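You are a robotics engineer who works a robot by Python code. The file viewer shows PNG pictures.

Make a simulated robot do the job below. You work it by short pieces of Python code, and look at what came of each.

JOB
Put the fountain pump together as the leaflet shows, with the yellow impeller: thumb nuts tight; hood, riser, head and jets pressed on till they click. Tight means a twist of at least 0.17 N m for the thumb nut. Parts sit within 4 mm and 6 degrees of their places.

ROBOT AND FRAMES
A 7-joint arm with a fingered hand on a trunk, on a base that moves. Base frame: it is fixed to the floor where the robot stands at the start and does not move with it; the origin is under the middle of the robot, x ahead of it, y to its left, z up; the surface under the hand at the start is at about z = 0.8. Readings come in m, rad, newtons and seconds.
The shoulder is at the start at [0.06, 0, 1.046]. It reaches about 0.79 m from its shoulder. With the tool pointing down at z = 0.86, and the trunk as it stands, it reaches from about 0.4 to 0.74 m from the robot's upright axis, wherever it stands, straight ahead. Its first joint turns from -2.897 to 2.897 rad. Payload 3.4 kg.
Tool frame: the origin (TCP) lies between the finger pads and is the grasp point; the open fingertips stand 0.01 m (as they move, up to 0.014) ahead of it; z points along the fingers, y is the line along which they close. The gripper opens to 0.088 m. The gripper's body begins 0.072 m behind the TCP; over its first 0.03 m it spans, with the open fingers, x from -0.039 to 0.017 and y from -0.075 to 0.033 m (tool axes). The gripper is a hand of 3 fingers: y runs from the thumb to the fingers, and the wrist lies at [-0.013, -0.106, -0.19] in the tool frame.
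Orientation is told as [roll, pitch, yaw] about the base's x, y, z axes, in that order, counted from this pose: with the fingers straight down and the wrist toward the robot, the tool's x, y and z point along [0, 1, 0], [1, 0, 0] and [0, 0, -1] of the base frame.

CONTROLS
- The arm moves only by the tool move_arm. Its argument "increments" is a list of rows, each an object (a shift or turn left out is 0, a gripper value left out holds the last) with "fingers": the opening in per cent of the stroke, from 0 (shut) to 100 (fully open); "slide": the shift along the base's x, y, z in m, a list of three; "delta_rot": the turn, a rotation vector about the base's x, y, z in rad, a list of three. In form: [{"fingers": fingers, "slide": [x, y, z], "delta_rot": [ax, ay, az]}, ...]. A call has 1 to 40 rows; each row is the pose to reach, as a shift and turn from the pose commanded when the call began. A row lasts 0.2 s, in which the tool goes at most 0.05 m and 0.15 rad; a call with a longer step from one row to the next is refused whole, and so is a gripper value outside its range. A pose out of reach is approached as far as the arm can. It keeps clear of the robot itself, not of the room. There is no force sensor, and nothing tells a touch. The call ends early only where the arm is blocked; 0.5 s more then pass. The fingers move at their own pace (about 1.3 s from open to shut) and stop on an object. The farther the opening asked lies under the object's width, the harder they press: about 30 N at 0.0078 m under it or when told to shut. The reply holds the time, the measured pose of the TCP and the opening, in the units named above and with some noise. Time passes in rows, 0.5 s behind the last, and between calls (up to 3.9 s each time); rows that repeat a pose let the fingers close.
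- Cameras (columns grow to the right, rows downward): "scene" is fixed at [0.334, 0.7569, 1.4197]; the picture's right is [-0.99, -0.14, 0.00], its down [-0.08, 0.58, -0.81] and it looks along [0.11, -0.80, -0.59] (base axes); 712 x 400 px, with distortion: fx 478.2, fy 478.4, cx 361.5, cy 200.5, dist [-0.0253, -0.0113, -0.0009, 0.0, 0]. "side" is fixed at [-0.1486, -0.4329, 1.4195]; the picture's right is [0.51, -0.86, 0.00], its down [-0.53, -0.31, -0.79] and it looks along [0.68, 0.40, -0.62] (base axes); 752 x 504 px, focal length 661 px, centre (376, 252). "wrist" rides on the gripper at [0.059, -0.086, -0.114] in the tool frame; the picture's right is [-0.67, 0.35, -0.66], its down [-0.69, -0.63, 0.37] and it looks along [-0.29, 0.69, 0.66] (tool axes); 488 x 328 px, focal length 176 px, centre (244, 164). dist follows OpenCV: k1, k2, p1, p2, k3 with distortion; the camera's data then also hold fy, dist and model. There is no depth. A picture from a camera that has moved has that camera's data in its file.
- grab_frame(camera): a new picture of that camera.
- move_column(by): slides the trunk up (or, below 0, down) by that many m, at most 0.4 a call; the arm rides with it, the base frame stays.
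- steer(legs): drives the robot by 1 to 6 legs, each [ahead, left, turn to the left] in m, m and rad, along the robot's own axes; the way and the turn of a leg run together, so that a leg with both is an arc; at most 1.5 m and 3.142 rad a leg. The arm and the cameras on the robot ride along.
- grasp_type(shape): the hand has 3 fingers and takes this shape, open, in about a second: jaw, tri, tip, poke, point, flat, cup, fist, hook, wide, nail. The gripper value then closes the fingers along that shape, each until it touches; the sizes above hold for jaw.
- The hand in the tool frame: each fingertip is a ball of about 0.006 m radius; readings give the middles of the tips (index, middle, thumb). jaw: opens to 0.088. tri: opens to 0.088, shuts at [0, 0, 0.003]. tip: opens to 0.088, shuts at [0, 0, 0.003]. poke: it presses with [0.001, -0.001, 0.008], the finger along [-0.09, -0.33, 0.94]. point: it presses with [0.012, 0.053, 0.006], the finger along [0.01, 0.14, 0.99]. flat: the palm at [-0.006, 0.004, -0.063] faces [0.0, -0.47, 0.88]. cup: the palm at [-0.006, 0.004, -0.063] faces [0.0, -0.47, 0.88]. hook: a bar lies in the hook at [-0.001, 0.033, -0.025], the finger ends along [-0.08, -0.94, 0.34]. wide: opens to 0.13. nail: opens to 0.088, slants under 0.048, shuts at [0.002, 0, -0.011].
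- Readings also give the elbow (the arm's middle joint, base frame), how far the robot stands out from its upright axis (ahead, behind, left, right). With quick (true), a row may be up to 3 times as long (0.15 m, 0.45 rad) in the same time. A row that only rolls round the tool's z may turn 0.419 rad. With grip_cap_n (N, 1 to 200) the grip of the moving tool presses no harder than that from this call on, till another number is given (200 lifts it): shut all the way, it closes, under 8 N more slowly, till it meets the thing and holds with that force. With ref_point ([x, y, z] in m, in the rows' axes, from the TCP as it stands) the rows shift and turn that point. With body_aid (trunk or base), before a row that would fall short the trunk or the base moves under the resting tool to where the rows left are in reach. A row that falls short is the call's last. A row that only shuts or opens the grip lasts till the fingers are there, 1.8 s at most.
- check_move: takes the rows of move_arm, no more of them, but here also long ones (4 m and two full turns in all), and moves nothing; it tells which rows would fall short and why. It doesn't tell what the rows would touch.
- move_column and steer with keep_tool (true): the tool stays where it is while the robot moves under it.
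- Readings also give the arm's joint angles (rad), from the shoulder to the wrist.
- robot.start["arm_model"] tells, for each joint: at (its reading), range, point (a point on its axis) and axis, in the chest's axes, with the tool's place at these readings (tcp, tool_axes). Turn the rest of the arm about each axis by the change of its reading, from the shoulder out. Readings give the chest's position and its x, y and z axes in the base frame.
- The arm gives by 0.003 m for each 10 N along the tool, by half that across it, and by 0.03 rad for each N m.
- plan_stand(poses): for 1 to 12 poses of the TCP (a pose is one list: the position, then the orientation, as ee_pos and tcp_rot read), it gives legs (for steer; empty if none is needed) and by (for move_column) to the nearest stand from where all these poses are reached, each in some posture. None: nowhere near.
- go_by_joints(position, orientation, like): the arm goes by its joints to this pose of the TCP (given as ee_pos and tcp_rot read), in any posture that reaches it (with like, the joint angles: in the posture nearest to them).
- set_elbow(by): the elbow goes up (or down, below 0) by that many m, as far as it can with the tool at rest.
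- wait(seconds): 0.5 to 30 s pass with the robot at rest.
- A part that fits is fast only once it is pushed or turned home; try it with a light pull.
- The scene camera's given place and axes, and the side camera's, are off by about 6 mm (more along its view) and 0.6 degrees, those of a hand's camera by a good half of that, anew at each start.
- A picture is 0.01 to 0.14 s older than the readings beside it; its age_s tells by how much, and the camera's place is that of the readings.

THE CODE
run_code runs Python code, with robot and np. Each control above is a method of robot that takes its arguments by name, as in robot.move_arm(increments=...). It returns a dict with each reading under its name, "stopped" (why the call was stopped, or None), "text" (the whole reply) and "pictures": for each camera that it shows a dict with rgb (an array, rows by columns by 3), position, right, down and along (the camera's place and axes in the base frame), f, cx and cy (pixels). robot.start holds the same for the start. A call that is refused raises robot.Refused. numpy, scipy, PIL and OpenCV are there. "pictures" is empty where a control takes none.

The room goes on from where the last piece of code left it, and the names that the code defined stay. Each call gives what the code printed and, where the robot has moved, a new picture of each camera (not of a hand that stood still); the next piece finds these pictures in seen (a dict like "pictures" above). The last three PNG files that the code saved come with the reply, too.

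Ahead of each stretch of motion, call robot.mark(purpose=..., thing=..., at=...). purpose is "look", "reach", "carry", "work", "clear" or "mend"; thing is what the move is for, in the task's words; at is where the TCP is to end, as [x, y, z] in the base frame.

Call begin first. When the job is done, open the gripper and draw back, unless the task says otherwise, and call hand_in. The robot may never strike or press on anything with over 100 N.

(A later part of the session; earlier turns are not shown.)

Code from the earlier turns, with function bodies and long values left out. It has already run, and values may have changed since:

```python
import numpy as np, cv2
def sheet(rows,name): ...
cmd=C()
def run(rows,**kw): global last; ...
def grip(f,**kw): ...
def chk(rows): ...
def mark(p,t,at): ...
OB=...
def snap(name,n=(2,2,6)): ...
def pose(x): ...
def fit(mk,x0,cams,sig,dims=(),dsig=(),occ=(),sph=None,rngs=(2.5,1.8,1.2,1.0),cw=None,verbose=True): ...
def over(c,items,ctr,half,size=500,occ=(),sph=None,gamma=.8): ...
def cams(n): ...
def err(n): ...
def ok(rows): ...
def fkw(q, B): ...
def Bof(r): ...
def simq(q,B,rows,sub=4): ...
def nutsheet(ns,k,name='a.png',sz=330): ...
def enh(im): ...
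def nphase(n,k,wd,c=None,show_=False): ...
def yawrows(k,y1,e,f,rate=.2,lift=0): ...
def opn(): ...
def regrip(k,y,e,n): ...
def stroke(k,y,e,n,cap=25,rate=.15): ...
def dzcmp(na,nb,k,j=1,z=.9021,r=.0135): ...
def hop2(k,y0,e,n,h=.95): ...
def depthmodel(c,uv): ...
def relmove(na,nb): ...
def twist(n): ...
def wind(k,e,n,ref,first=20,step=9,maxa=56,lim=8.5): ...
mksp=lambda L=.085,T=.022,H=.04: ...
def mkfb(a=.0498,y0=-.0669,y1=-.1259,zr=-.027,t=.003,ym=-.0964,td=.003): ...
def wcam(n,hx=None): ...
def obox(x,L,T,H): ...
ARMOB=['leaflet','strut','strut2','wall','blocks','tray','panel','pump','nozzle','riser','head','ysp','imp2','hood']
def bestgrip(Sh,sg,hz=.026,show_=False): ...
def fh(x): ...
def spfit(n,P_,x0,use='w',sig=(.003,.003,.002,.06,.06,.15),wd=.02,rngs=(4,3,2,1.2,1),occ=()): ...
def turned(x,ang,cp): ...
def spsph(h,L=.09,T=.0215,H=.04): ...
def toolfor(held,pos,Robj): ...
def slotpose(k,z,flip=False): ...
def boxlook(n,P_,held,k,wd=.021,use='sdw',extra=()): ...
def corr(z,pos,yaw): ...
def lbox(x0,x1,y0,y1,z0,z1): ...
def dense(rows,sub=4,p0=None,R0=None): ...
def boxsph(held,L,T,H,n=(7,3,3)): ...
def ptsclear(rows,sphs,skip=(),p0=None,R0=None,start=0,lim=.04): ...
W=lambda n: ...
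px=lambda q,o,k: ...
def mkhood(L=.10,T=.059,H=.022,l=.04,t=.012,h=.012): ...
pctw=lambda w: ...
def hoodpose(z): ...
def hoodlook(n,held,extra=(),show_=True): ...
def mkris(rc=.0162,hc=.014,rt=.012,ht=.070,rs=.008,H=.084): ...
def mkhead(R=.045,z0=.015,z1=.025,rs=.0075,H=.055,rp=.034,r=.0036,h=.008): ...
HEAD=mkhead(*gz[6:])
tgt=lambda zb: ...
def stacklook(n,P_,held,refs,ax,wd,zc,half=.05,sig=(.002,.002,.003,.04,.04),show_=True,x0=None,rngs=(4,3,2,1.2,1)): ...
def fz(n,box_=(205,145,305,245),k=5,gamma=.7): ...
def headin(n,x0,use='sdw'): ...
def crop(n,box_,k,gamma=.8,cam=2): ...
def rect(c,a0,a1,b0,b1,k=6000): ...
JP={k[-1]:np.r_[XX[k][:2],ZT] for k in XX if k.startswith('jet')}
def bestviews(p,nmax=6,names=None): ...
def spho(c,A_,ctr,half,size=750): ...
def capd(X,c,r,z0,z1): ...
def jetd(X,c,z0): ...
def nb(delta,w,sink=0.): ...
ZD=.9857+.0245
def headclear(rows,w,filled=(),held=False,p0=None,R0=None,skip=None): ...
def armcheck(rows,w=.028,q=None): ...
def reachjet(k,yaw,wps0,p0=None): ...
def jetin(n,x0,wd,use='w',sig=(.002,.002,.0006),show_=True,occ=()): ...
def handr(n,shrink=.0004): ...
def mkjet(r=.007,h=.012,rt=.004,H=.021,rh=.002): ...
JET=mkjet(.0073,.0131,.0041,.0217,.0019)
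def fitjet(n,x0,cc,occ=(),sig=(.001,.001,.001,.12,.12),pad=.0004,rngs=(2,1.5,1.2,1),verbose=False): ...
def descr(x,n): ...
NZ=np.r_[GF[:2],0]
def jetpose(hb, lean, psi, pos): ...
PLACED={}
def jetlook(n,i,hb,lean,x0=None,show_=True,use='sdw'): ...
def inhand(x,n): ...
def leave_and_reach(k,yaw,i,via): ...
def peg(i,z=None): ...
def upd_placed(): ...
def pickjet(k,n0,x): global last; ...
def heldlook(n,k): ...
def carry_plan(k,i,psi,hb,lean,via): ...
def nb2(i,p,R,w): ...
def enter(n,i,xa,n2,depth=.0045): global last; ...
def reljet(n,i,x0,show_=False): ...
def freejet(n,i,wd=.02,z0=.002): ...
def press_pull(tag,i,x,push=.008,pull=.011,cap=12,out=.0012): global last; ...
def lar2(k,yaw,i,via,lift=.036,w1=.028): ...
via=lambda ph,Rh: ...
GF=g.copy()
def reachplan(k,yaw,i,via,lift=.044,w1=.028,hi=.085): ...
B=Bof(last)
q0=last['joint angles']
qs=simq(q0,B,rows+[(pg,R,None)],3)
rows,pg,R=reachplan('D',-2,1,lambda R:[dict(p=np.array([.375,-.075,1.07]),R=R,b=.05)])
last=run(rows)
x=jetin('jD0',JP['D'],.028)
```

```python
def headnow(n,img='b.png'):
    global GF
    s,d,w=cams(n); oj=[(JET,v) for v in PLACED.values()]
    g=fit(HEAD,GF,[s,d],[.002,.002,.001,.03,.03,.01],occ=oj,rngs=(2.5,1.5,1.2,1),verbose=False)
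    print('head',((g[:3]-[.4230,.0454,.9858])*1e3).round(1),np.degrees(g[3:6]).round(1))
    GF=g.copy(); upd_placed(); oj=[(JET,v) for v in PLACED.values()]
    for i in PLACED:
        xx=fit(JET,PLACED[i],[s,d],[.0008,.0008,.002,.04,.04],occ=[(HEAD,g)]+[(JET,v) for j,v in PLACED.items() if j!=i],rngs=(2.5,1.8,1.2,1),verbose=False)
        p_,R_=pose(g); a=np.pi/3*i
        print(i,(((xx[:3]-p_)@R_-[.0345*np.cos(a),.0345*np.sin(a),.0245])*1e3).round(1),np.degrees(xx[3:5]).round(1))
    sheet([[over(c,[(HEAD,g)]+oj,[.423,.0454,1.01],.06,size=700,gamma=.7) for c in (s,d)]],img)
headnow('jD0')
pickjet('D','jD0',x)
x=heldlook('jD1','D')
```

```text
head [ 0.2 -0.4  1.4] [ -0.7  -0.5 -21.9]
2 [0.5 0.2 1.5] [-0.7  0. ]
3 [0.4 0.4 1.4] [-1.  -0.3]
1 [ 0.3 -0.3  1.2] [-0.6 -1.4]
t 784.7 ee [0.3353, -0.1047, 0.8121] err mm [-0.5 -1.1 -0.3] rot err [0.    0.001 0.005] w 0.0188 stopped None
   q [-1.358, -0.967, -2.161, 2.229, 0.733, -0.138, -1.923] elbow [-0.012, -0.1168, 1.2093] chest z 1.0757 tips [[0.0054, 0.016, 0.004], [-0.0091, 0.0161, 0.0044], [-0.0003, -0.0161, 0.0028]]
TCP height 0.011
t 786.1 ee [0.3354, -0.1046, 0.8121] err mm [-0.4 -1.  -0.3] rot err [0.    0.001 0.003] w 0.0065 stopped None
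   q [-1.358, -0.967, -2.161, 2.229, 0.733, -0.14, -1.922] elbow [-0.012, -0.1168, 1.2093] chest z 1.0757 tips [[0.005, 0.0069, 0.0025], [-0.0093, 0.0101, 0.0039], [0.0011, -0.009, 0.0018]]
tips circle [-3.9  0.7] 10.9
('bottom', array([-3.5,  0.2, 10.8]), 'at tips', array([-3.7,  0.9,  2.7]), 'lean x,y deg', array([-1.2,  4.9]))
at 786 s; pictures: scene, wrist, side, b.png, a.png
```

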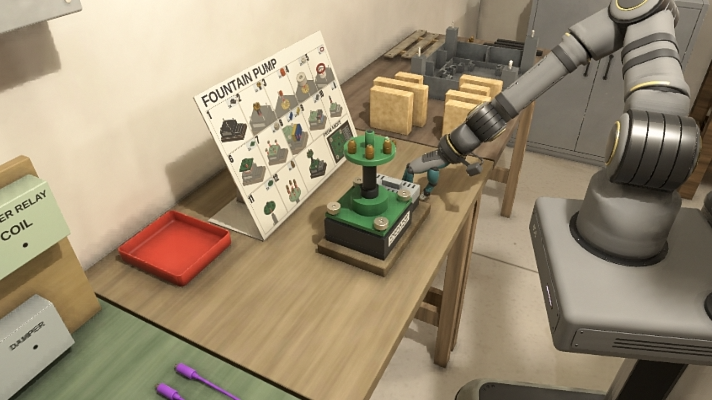

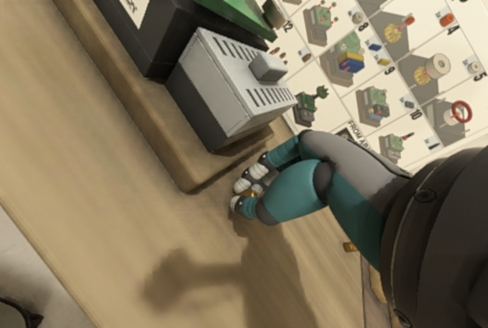

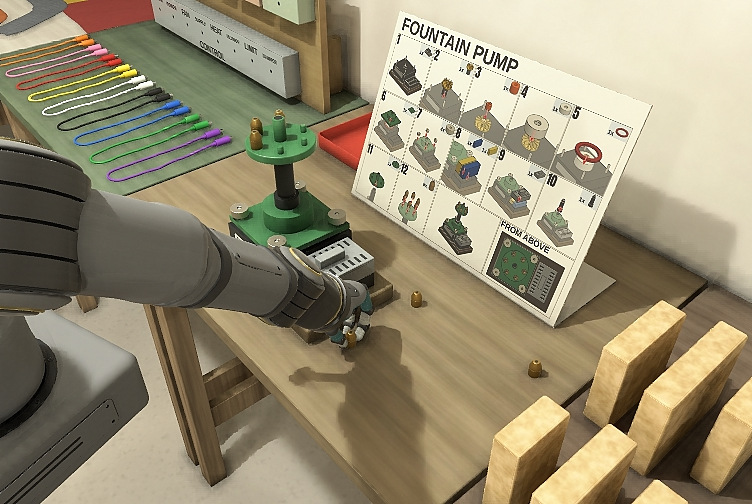

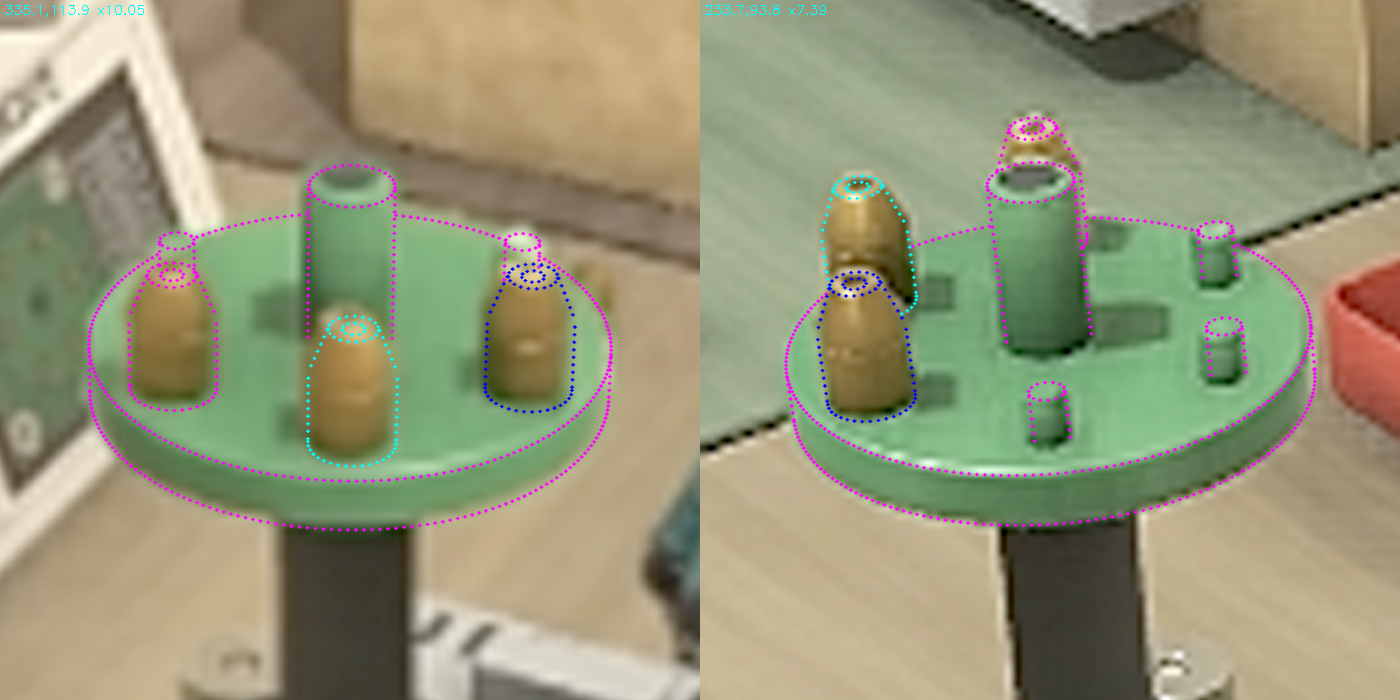

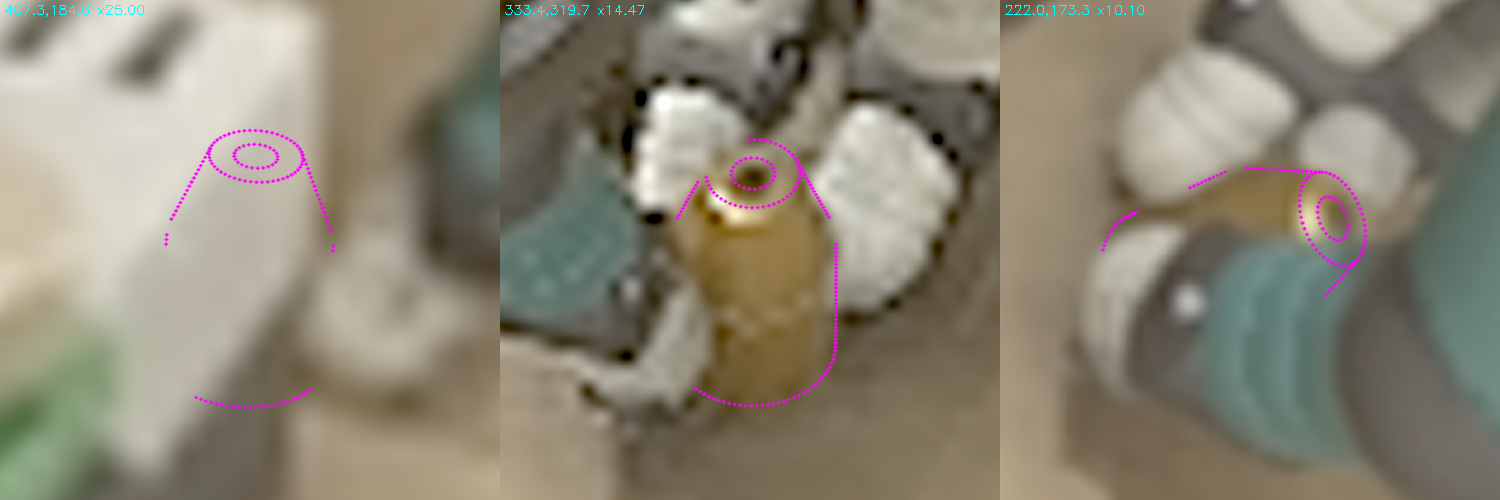

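```python
hb=np.array([-.0036,.0001,.0111]); lean=np.radians([-.3,5.2])
for psi in range(-60,61,8):
    ph,Rh=jetpose(hb,lean,psi,peg(4,ZD+.0005))
    print(psi,[nb2(4,ph,Rh,w_) for w_ in (.009,.021)])
p0=cmd.p.copy()
for psi in (-30,-20):
    via=lambda ph,Rh:[dict(p=p0+[0,0,.16],b=.07),dict(p=ph+[-.035,-.06,.04],R=Rh,b=.04)]
    rows,pf=carry_plan('D',4,psi,hb,lean,via)
    qs=simq(last['joint angles'],Bof(last),rows,3)
    for r,q_ in zip(rows,qs): print(r[0].round(3),q_.round(2),fkw(q_,Bof(last))[2][3].round(3))
```

```text
-60 [{'stem': 15.4, 'P3': 1.8, 'P5': 7.0}, {'stem': 18.3, 'P3': -1.5, 'P5': 6.5}]
-52 [{'stem': 13.8, 'P3': 3.2, 'P5': 6.0}, {'stem': 16.3, 'P3': 0.9, 'P5': 4.8}]
-44 [{'stem': 12.4, 'P3': 5.2, 'P5': 5.7}, {'stem': 13.9, 'P3': 3.8, 'P5': 4.0}]
-36 [{'stem': 11.1, 'P3': 7.5, 'P5': 6.3}, {'stem': 11.6, 'P3': 7.0, 'P5': 4.2}]
-28 [{'stem': 9.4, 'P3': 10.0, 'P5': 7.7}, {'stem': 9.5, 'P3': 9.9, 'P5': 5.4}]
-20 [{'stem': 6.7, 'P3': 12.5, 'P5': 7.7}, {'stem': 7.2, 'P3': 12.5, 'P5': 5.4}]
-12 [{'stem': 3.2, 'P3': 14.5, 'P5': 6.8}, {'stem': 4.0, 'P3': 14.8, 'P5': 4.6}]
-4 [{'stem': -0.4, 'P3': 15.9, 'P5': 6.7}, {'stem': 0.1, 'P3': 17.1, 'P5': 4.8}]
4 [{'stem': -3.8, 'P3': 14.5, 'P5': 7.3}, {'stem': -3.9, 'P3': 17.4, 'P5': 5.9}]
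12 [{'stem': -6.1, 'P3': 13.0, 'P5': 8.7}, {'stem': -6.4, 'P3': 15.0, 'P5': 7.9}]
20 [{'stem': -6.6, 'P3': 11.7, 'P5': 10.6}, {'stem': -7.5, 'P3': 12.7, 'P5': 10.2}]
28 [{'stem': -4.7, 'P3': 10.4, 'P5': 12.8}, {'stem': -5.9, 'P3': 10.5, 'P5': 12.5}]
36 [{'stem': -1.6, 'P3': 8.4, 'P5': 15.2}, {'stem': -3.6, 'P3': 8.4, 'P5': 14.7}]
44 [{'stem': -4.4, 'P3': 5.8, 'P5': 17.1}, {'stem': -5.7, 'P3': 5.8, 'P5': 16.7}]
52 [{'stem': -5.8, 'P3': 3.4, 'P5': 18.3}, {'stem': -6.6, 'P3': 3.4, 'P5': 18.8}]
60 [{'stem': -5.2, 'P3': 1.4, 'P5': 19.6}, {'stem': -5.3, 'P3': 0.6, 'P5': 21.0}]
14 head (0.0098, 'stem', 13) seated [{'stem': 9.8, 'P3': 9.1, 'P5': 7.3}, {'stem': 9.9, 'P3': 9.0, 'P5': 5.0}]
{'board': (0.016, 1, 3), 'table': (0.0178, 1, 24), 'hood': (0.0203, 1, 7), 'fbox': (0.0213, 1, 7)} (array([-1.42,  0.92, -1.9 ,  2.27,  1.25,  0.7 , -0.57]), 'minj6', np.float64(0.06), {})
[ 0.336 -0.104  0.823] [-1.35 -0.92 -2.14  2.25  0.76 -0.12 -1.91] [-0.011 -0.109  1.22 ]
[ 0.336 -0.104  0.845] [-1.35 -0.8  -2.12  2.27  0.81 -0.06 -1.88] [-0.007 -0.091  1.244]
[ 0.336 -0.104  0.877] [-1.35 -0.62 -2.11  2.28  0.88  0.06 -1.82] [ 0.001 -0.058  1.278]
[ 0.336 -0.103  0.918] [-1.34 -0.38 -2.1   2.28  0.93  0.24 -1.7 ] [ 0.011 -0.007  1.311]
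[ 0.338 -0.098  0.959] [-1.27 -0.14 -2.03  2.28  1.    0.39 -1.59] [0.022 0.051 1.332]
[ 0.343 -0.084  0.999] [-1.24  0.2  -2.01  2.29  1.18  0.58 -1.47] [0.049 0.134 1.334]
[ 0.35  -0.065  1.029] [-1.32  0.46 -2.08  2.3   1.22  0.68 -1.22] [0.062 0.2   1.316]
[ 0.356 -0.047  1.056] [-1.36  0.66 -2.11  2.28  1.18  0.75 -0.94] [0.067 0.247 1.292]
[ 0.368 -0.022  1.071] [-1.39  0.82 -2.1   2.24  1.14  0.81 -0.7 ] [0.07  0.279 1.267]
[0.382 0.002 1.068] [-1.41  0.88 -2.06  2.22  1.14  0.82 -0.6 ] [0.069 0.293 1.254]
[0.391 0.019 1.064] [-1.42  0.91 -2.02  2.21  1.15  0.81 -0.54] [0.068 0.3   1.247]
[0.396 0.027 1.055] [-1.43  0.93 -1.99  2.21  1.16  0.79 -0.52] [0.067 0.303 1.243]
[0.397 0.028 1.044] [-1.43  0.93 -1.95  2.23  1.19  0.76 -0.53] [0.068 0.303 1.243]
[0.397 0.028 1.037] [-1.43  0.92 -1.94  2.25  1.21  0.74 -0.54] [0.068 0.303 1.243]
13 head (0.0068, 'stem', 12) seated [{'stem': 6.6, 'P3': 12.3, 'P5': 7.7}, {'stem': 7.1, 'P3': 12.4, 'P5': 5.2}]
{'board': (0.0166, 1, 3), 'table': (0.019, 1, 24), 'hood': (0.0203, 1, 7), 'fbox': (0.0215, 1, 7)} (array([-1.43,  0.77, -1.92,  2.29,  1.32,  0.68, -0.86]), 'minj6', np.float64(0.05), {})
[ 0.336 -0.104  0.824] [-1.35 -0.91 -2.14  2.25  0.76 -0.12 -1.91] [-0.011 -0.109  1.221]
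[ 0.336 -0.104  0.847] [-1.35 -0.79 -2.12  2.27  0.82 -0.05 -1.87] [-0.007 -0.089  1.247]
[ 0.336 -0.104  0.882] [-1.35 -0.58 -2.11  2.28  0.89  0.09 -1.8 ] [ 0.002 -0.051  1.283]
[ 0.336 -0.103  0.925] [-1.33 -0.34 -2.09  2.28  0.93  0.27 -1.68] [0.013 0.002 1.316]
[ 0.339 -0.095  0.969] [-1.25 -0.08 -2.02  2.28  1.02  0.44 -1.57] [0.026 0.065 1.334]
[ 0.345 -0.078  1.009] [-1.25  0.25 -2.03  2.28  1.18  0.64 -1.45] [0.053 0.147 1.332]
[ 0.353 -0.054  1.045] [-1.34  0.51 -2.11  2.27  1.2   0.76 -1.21] [0.062 0.212 1.312]
[ 0.364 -0.028  1.069] [-1.39  0.68 -2.13  2.25  1.18  0.82 -0.97] [0.063 0.251 1.29 ]
[ 0.379 -0.002  1.069] [-1.43  0.75 -2.09  2.23  1.18  0.82 -0.86] [0.061 0.269 1.278]
[0.389 0.017 1.064] [-1.44  0.79 -2.05  2.22  1.2   0.81 -0.8 ] [0.06  0.278 1.271]
[0.395 0.026 1.056] [-1.45  0.8  -2.01  2.23  1.22  0.78 -0.78] [0.06  0.281 1.268]
[0.396 0.028 1.044] [-1.45  0.79 -1.98  2.25  1.25  0.74 -0.8 ] [0.06  0.28  1.269]
[0.396 0.028 1.037] [-1.45  0.78 -1.96  2.27  1.26  0.72 -0.81] [0.061 0.279 1.27 ]
at 786 s; pictures: none, as the robot has not moved
```

```python
via=lambda ph,Rh:[dict(p=p0+[0,0,.16],b=.07),dict(p=ph+[-.035,-.06,.04],R=Rh,b=.04)]
rows,pf=carry_plan('D',4,-30,hb,lean,via); assert ok(rows)
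mark('carry','jet',pf)
last=run(rows,grip_cap_n=7); OB.pop('jetD')
x=jetlook('jD2',4,hb,lean)
```

```text
14 head (0.0098, 'stem', 13) seated [{'stem': 9.8, 'P3': 9.1, 'P5': 7.3}, {'stem': 9.9, 'P3': 9.0, 'P5': 5.0}]
{'board': (0.016, 1, 3), 'table': (0.0178, 1, 24), 'hood': (0.0203, 1, 7), 'fbox': (0.0213, 1, 7)} (array([-1.42,  0.92, -1.9 ,  2.27,  1.25,  0.7 , -0.57]), 'minj6', np.float64(0.06), {})
t 789.4 ee [0.397, 0.0262, 1.0375] err mm [ 0.4 -1.7  0. ] rot err [-0.003  0.002  0.007] w 0.0056 stopped None
   q [-1.456, 0.845, -1.936, 2.244, 1.131, 0.682, -0.515] elbow [0.0595, 0.2899, 1.2578] chest z 1.0756 tips [[0.0051, 0.0061, 0.0026], [-0.0093, 0.0101, 0.0039], [0.0008, -0.0092, 0.0017]]
err [-0.1 -1.5  0.3]
cam [-0.4  0.9 -1.  -5.  -1.7 -3.2] n 680 med px 0.37
sd off mm [-0.9 -1.5 15.9] tilt [0.9 0.6] ('bottom', array([-4. , -0.3, 10.1]), 'at tips', array([-4.1,  0.5,  2.7]), 'lean x,y deg', array([-1. ,  6.1]))
dw off mm [-0.8 -1.4 15.5] tilt [-0.2  2. ] ('bottom', array([-3.9, -0.3, 10.6]), 'at tips', array([-3.8,  0.6,  2.8]), 'lean x,y deg', array([0.7, 6.7]))
sw off mm [-0.6 -2.2 15.5] tilt [ 1.9 -2.2] ('bottom', array([-4.5,  0.2, 10.6]), 'at tips', array([-4.9,  0.8,  2.7]), 'lean x,y deg', array([-3.3,  4.1]))
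sdw off mm [-0.9 -1.5 16.1] tilt [ 1.2 -0.3] ('bottom', array([-4.1, -0.3, 10. ]), 'at tips', array([-4.3,  0.4,  2.7]), 'lean x,y deg', array([-1.7,  5.5]))
at 789 s; pictures: scene, wrist, side, a.png
```

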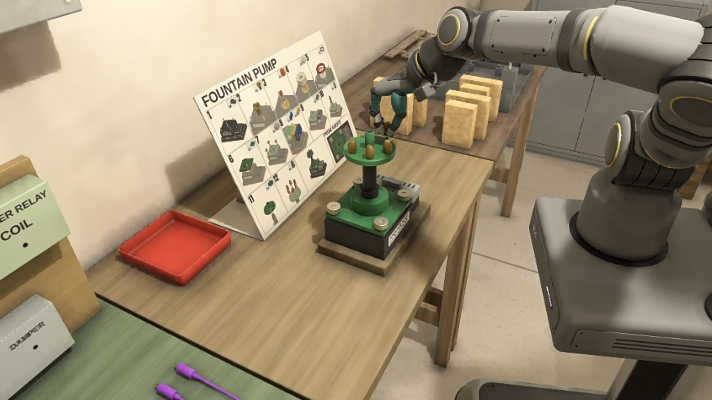

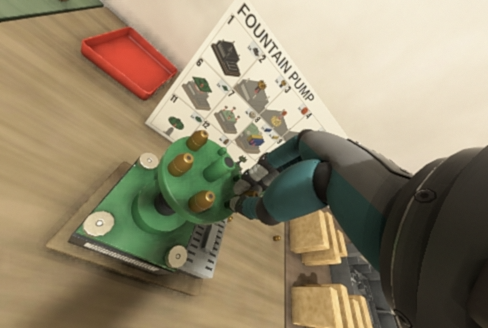

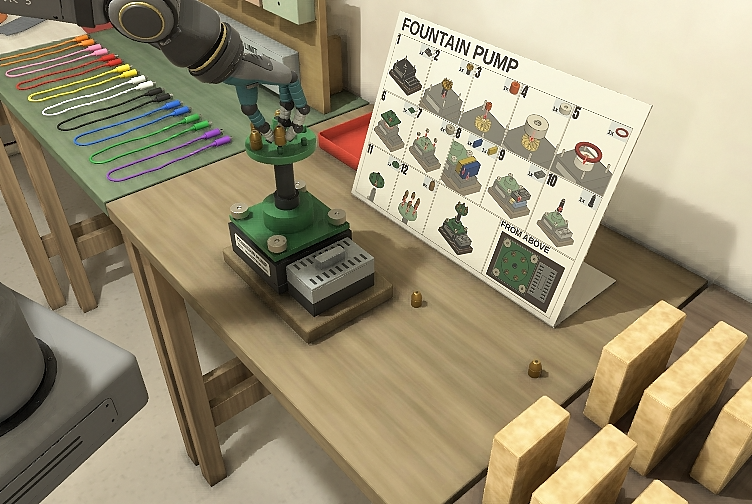

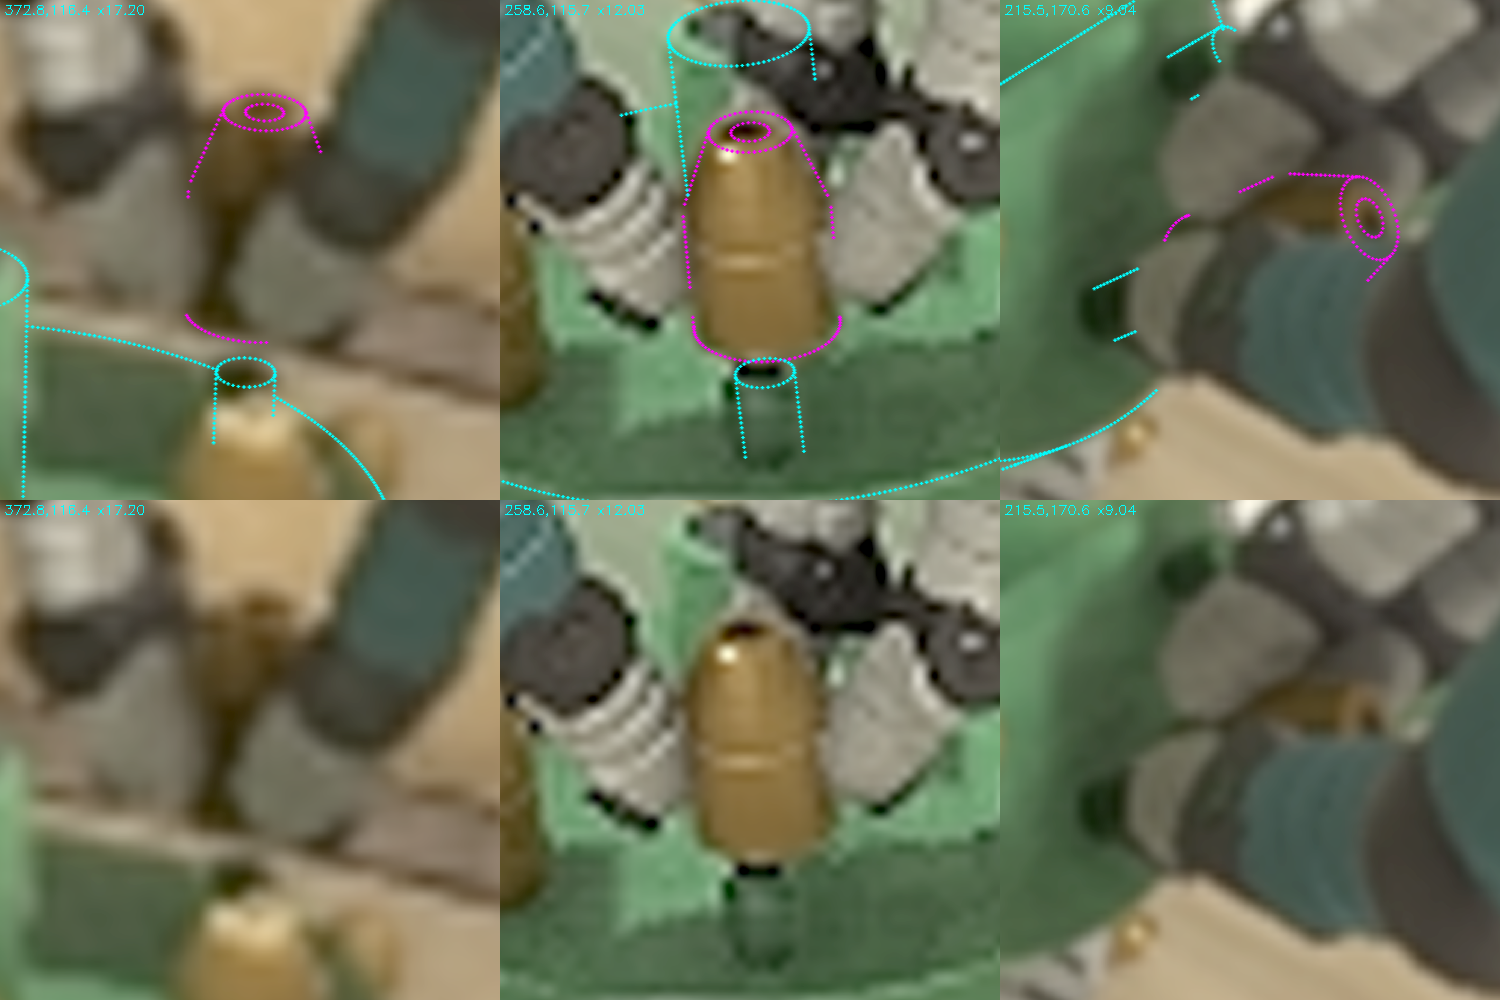

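```python
xa=x.copy(); xa[:2]-=.35*err('jD2')[:2]; xa[2]-=.0003; xa[3:5]=np.radians([.8,.4])
x,hb,lean=enter('jD2',4,xa,'jD3')
```

```text
move [ 0.7  1.3 -3.6] turn [-0.8 -0.4 -0. ] [{'stem': 8.3, 'P3': 7.2, 'P5': 7.4}, {'stem': 8.4, 'P3': 7.1, 'P5': 4.9}]
t 790.7 ee [0.3983, 0.0294, 1.0277] err mm [0.9 0.2 0.8] rot err [0.003 0.    0.004] w 0.0075 stopped None
   q [-1.464, 0.838, -1.904, 2.271, 1.166, 0.63, -0.534] elbow [0.0622, 0.2932, 1.2591] chest z 1.0756 tips [[0.0052, 0.0056, 0.0012], [-0.0089, 0.0099, 0.0031], [0.0005, -0.0089, 0.0018]]
err [ 0.  -0.2  1.1]
cam [-0.6  1.1  0.5 -4.1 -1.  -3.3] n 645 med px 0.32
sd off mm [-0.2  0.7  5.6] tilt [-0.1 -1.4] ('bottom', array([-4.4, -0.4, 10.6]), 'at tips', array([-4.6,  0.2,  2.7]), 'lean x,y deg', array([-1.1,  4.6]))
dw off mm [-0.5  0.5  5.9] tilt [ 0.5 -2.1] ('bottom', array([-4.8, -0.6, 10.3]), 'at tips', array([-5. ,  0. ,  2.7]), 'lean x,y deg', array([-2. ,  4.3]))
sw off mm [-0.3  0.9  6.2] tilt [ 1.  -2.6] ('bottom', array([-4.4, -0.6, 10. ]), 'at tips', array([-4.7, -0.1,  2.7]), 'lean x,y deg', array([-2.7,  4.1]))
sdw off mm [-0.3  0.7  5.9] tilt [ 0.9 -2.5] ('bottom', array([-4.5, -0.5, 10.3]), 'at tips', array([-4.9,  0.1,  2.7]), 'lean x,y deg', array([-2.5,  4.2]))
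at 791 s; pictures: scene, wrist, side, a.png
```

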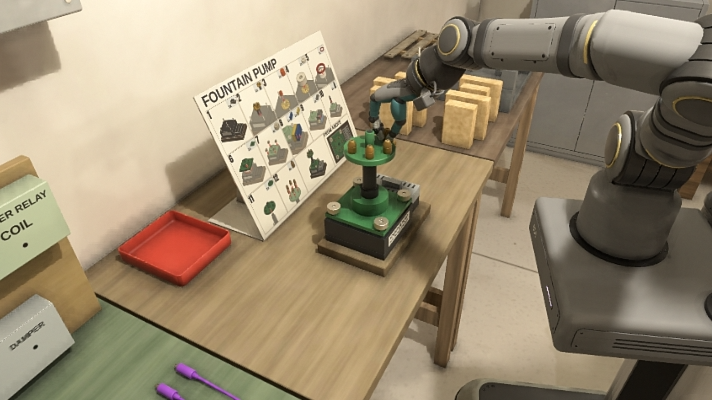

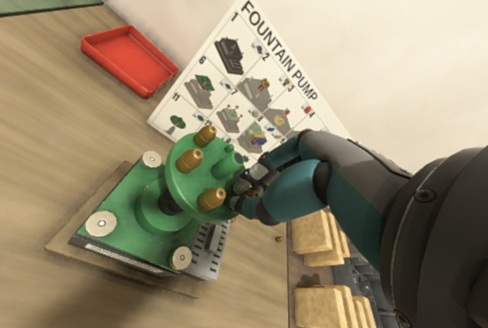

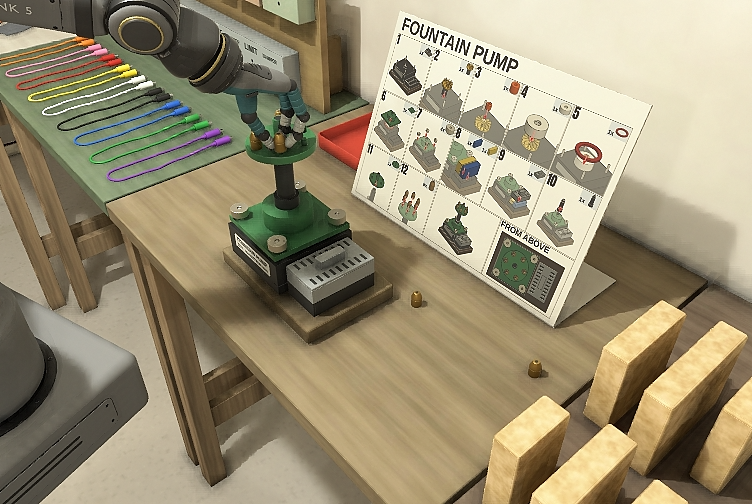

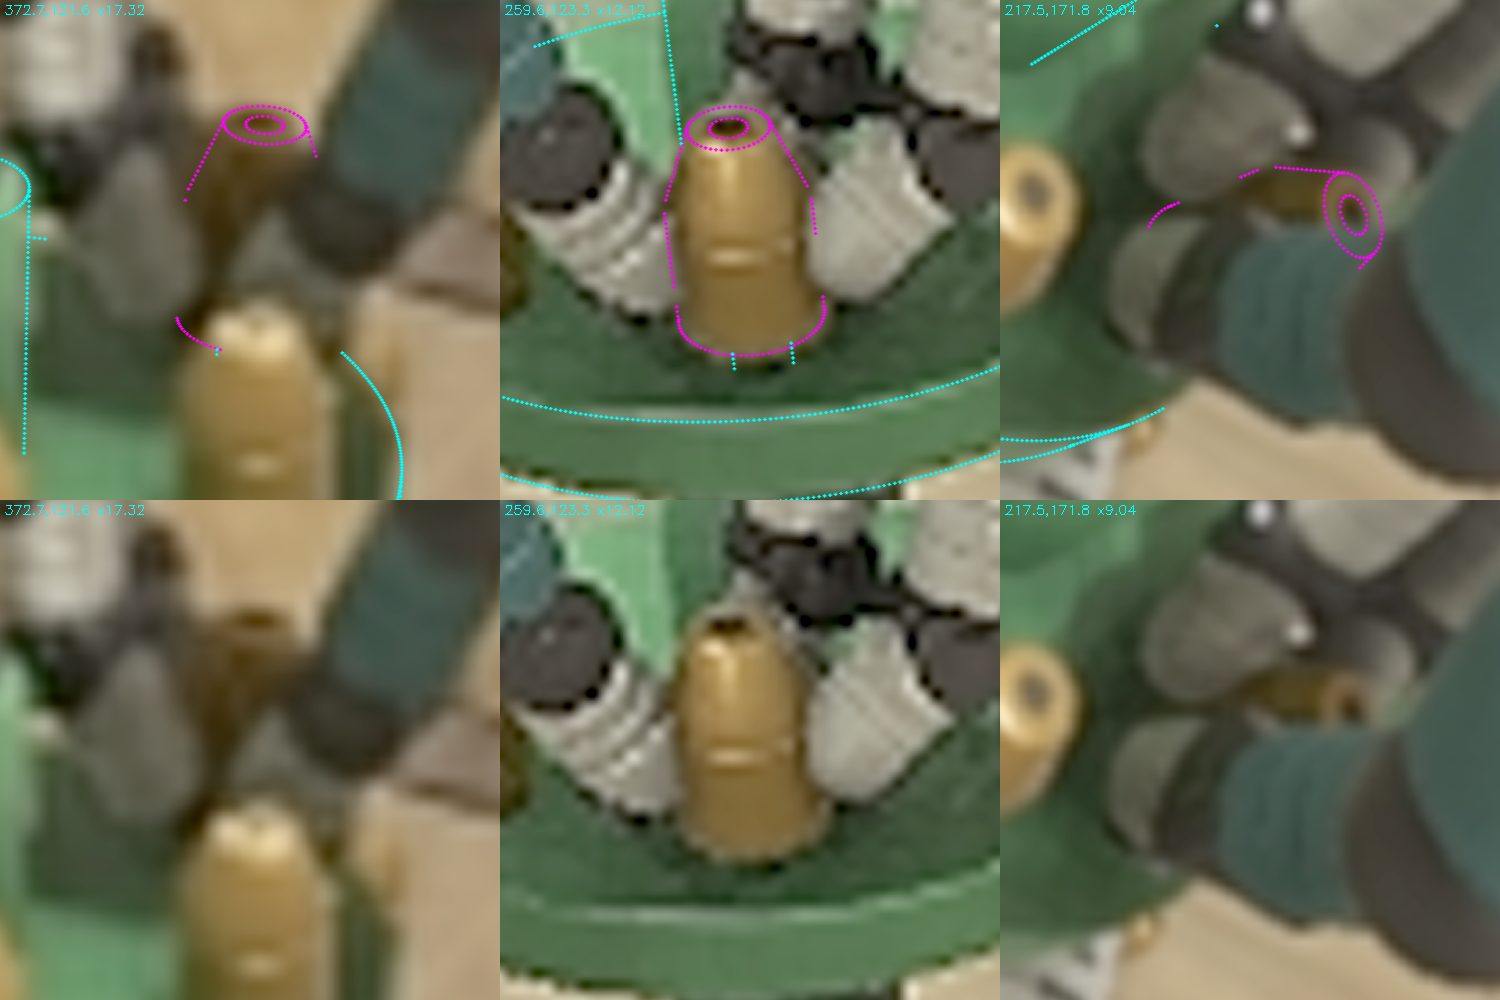

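```python
print(press_pull('jD4',4,x,push=.007,pull=.012,out=.0008))
```

```text
t 792.2 ee [0.3948, 0.0276, 1.0191] err mm [-2.1 -0.8  5.2] rot err [ 0.001 -0.004  0.003] w 0.0066 stopped None
   q [-1.459, 0.822, -1.876, 2.288, 1.189, 0.592, -0.555] elbow [0.0607, 0.2865, 1.2596] chest z 1.0761 tips [[0.0048, 0.0043, 0.0022], [-0.0089, 0.0099, 0.0031], [0.0011, -0.0076, 0.0024]]
jD4p err z 5.2 head [ 0.6 -0.4  1.1] [ 1.6 -4.5] jet on head mm [-0.2  0.8  2.4] in tool z 8.3
(np.float64(0.0023714521750324395), None)
at 792 s; pictures: scene, wrist, side, a.png
```

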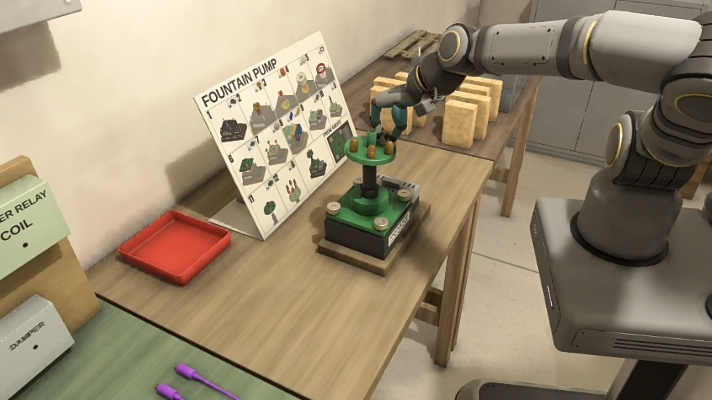

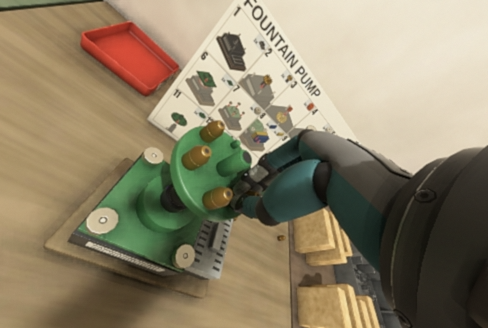

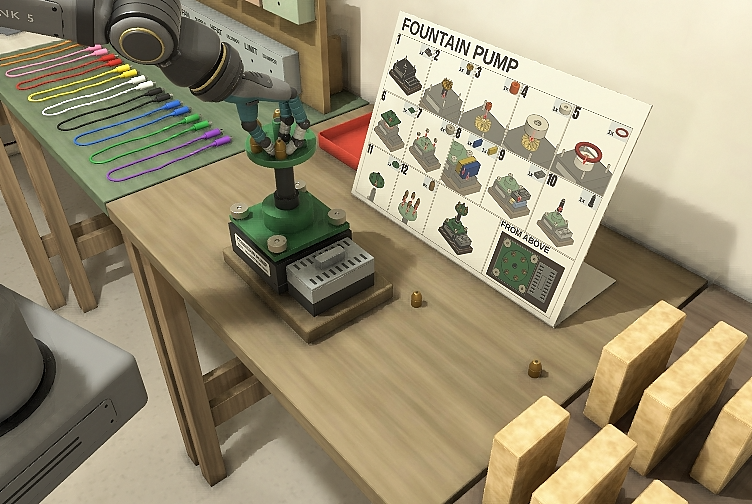

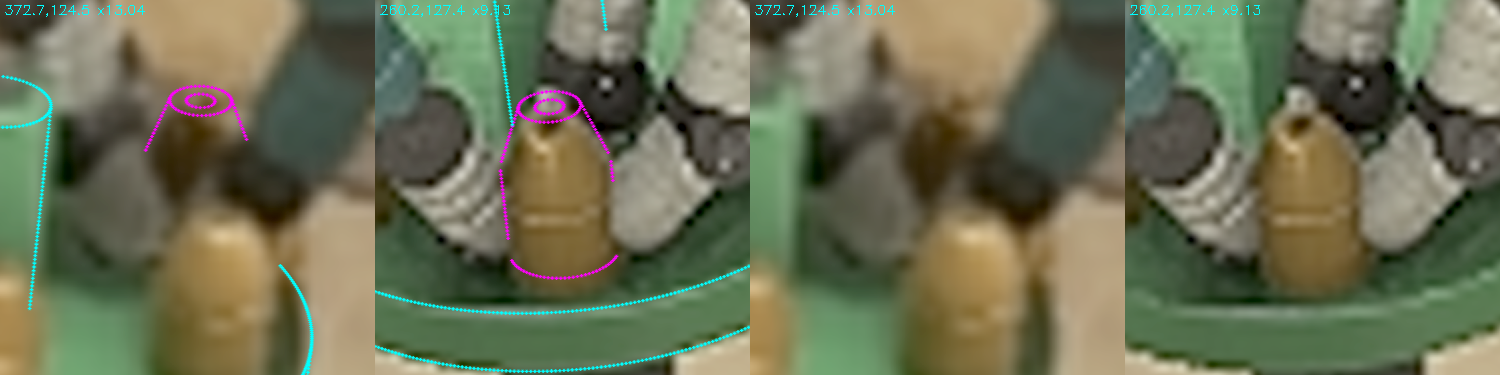

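```python
def pullj(tag,i,pull=.012,out=.0008):
    global last
    pj=cmd.p.copy(); rad=(peg(i)-NZ)*[1,1,0]; rad/=np.linalg.norm(rad)
    last=run([(pj-rad*(out+.0003)*f_+[0,0,pull*f_],cmd.R,None) for f_ in (.33,.66,.89,1)])
    snap(tag,n=(5,6,2)); g,xp,h2,i2=reljet(tag,i,np.r_[peg(i,ZD+.002),0,0,0]); sheet([i2],'a.png'); return g,xp,h2
g,xp,h1,i1=reljet('jD4p',4,np.r_[peg(4,ZD-.003)+[-.0015,-.001,0],.03,-.07,0]); sheet([i1],'b.png')
g,xp,h2=pullj('jD4u',4)
```

```text
jD4p err z 5.2 head [ 0.6 -0.4  1.1] [ 1.6 -4.5] jet on head mm [-0.6  0.1  1. ] in tool z 9.7
t 793.4 ee [0.3977, 0.0289, 1.0231] err mm [-0.  -0.2 -2.8] rot err [0.005 0.    0.005] w 0.0055 stopped None
   q [-1.464, 0.833, -1.894, 2.276, 1.171, 0.616, -0.538] elbow [0.0606, 0.2936, 1.2607] chest z 1.0755 tips [[0.0042, 0.0038, 0.0028], [-0.0109, 0.0098, 0.0029], [0.0011, -0.0076, 0.0024]]
jD4u err z -2.3 head [-0.2 -0.2  1.2] [-1.8  0.8] jet on head mm [ 0.2 -0.6  1.5] in tool z 9.7
at 793 s; pictures: scene, wrist, side, b.png, a.png
```

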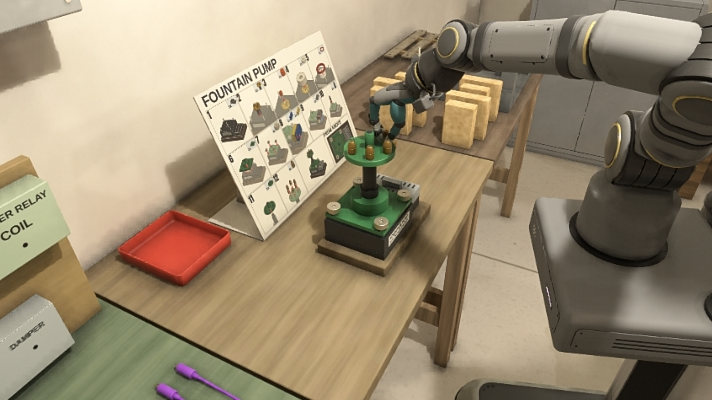

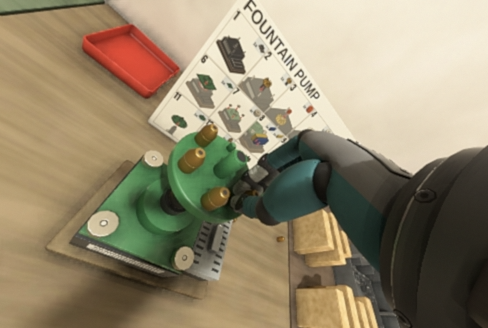

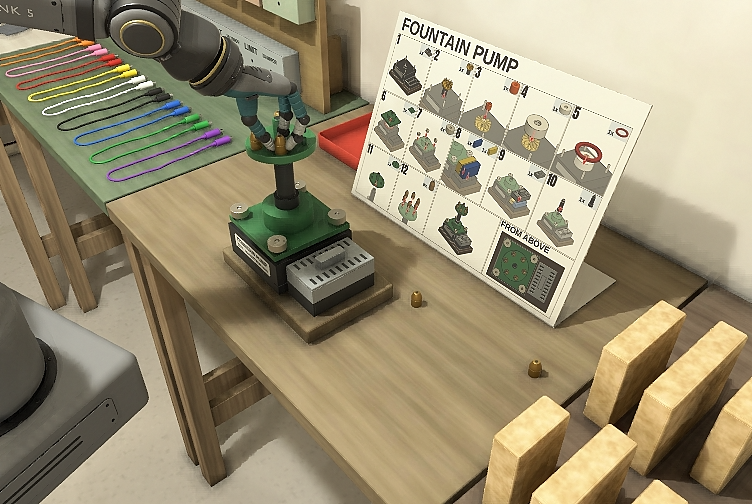

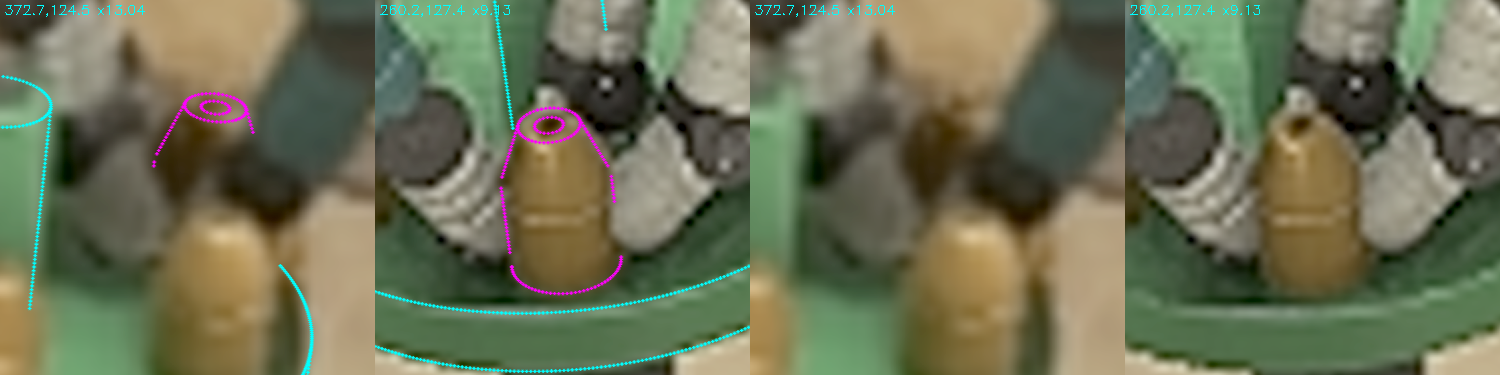

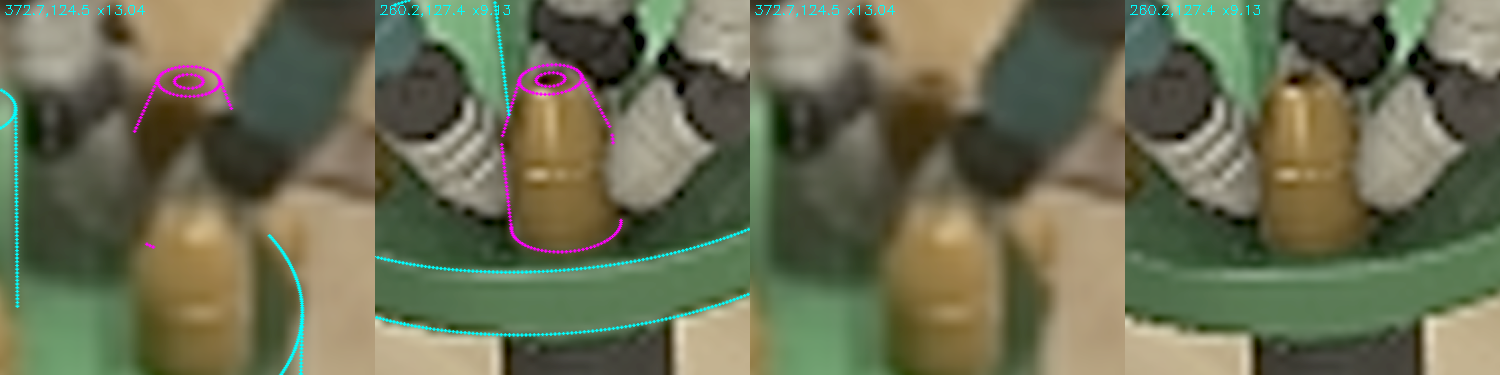

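```python
mark('clear','jet',cmd.p+[0,0,.04])
last=grip(pctw(.021))
snap('jD6',n=(6,8,4)); print((err('jD6')*1e3).round(1)); g,xf=freejet('jD6',4)
PLACED[4]=None; GF=g.copy(); upd_placed()
for yaw in (-20,-10,0,10):
    rows,pg,R=reachplan('E',yaw,4,lambda R:[dict(p=np.array([.415,-.11,1.065]),R=R,b=.05)],lift=.04)
```

```text
t 795.0 ee [0.3976, 0.0294, 1.0252] err mm [-0.1  0.3 -0.7] rot err [ 0.003 -0.001  0.005] w 0.0193 stopped None
   q [-1.464, 0.834, -1.897, 2.272, 1.168, 0.621, -0.534] elbow [0.0606, 0.2936, 1.2607] chest z 1.0757 tips [[0.0053, 0.0162, 0.0047], [-0.0093, 0.0153, 0.0026], [-0.0004, -0.0165, 0.0021]]
[-0.1  0.6  0.5]
cam [ 0.   1.6  0.8 -1.5  0.2 -6.4] n 636 med px 0.26
jD6 head [-0.  -0.5  1.2] [-2.   0.8] jet on head mm [0.1 0.  1.2] [-0.9  0.6] ('bottom', array([-5. ,  0.1, 12.7]), 'at tips', array([-4.9,  1.1,  2.8]), 'lean x,y deg', array([0.5, 6. ]))
14 head (0.0083, 'disc', 0) (0.0203, 'P4', 0)
{'table': (0.0017, 14, 24), 'hhandle': (0.0185, 14, 47), 'board': (0.0223, 14, 27)} (array([-0.03,  0.95, -0.76,  1.85,  2.13,  0.61, -1.88]), 'minj6', np.float64(0.55), {})
14 head (0.0083, 'disc', 0) (0.0203, 'P4', 0)
{'table': (0.0017, 14, 24), 'hhandle': (0.0237, 14, 47), 'board': (0.0268, 14, 27)} (array([ 0.07,  0.94, -0.71,  1.81,  2.01,  0.71, -1.97]), 'minj6', np.float64(0.67), {})
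15 head (0.0082, 'disc', 0) (0.0197, 'stem', 0)
{'table': (0.0017, 15, 24)} (array([ 0.14,  0.96, -0.68,  1.74,  1.89,  0.83, -2.03]), 'minj6', np.float64(0.67), {})
16 head (0.0083, 'disc', 0) (0.0196, 'stem', 0)
{'table': (0.0017, 16, 24), 'board': (0.027, 16, 0)} (array([ 0.19,  1.  , -0.69,  1.66,  1.78,  0.95, -2.07]), 'minj6', np.float64(0.67), {})
at 795 s; pictures: scene, wrist, side, a.png
```

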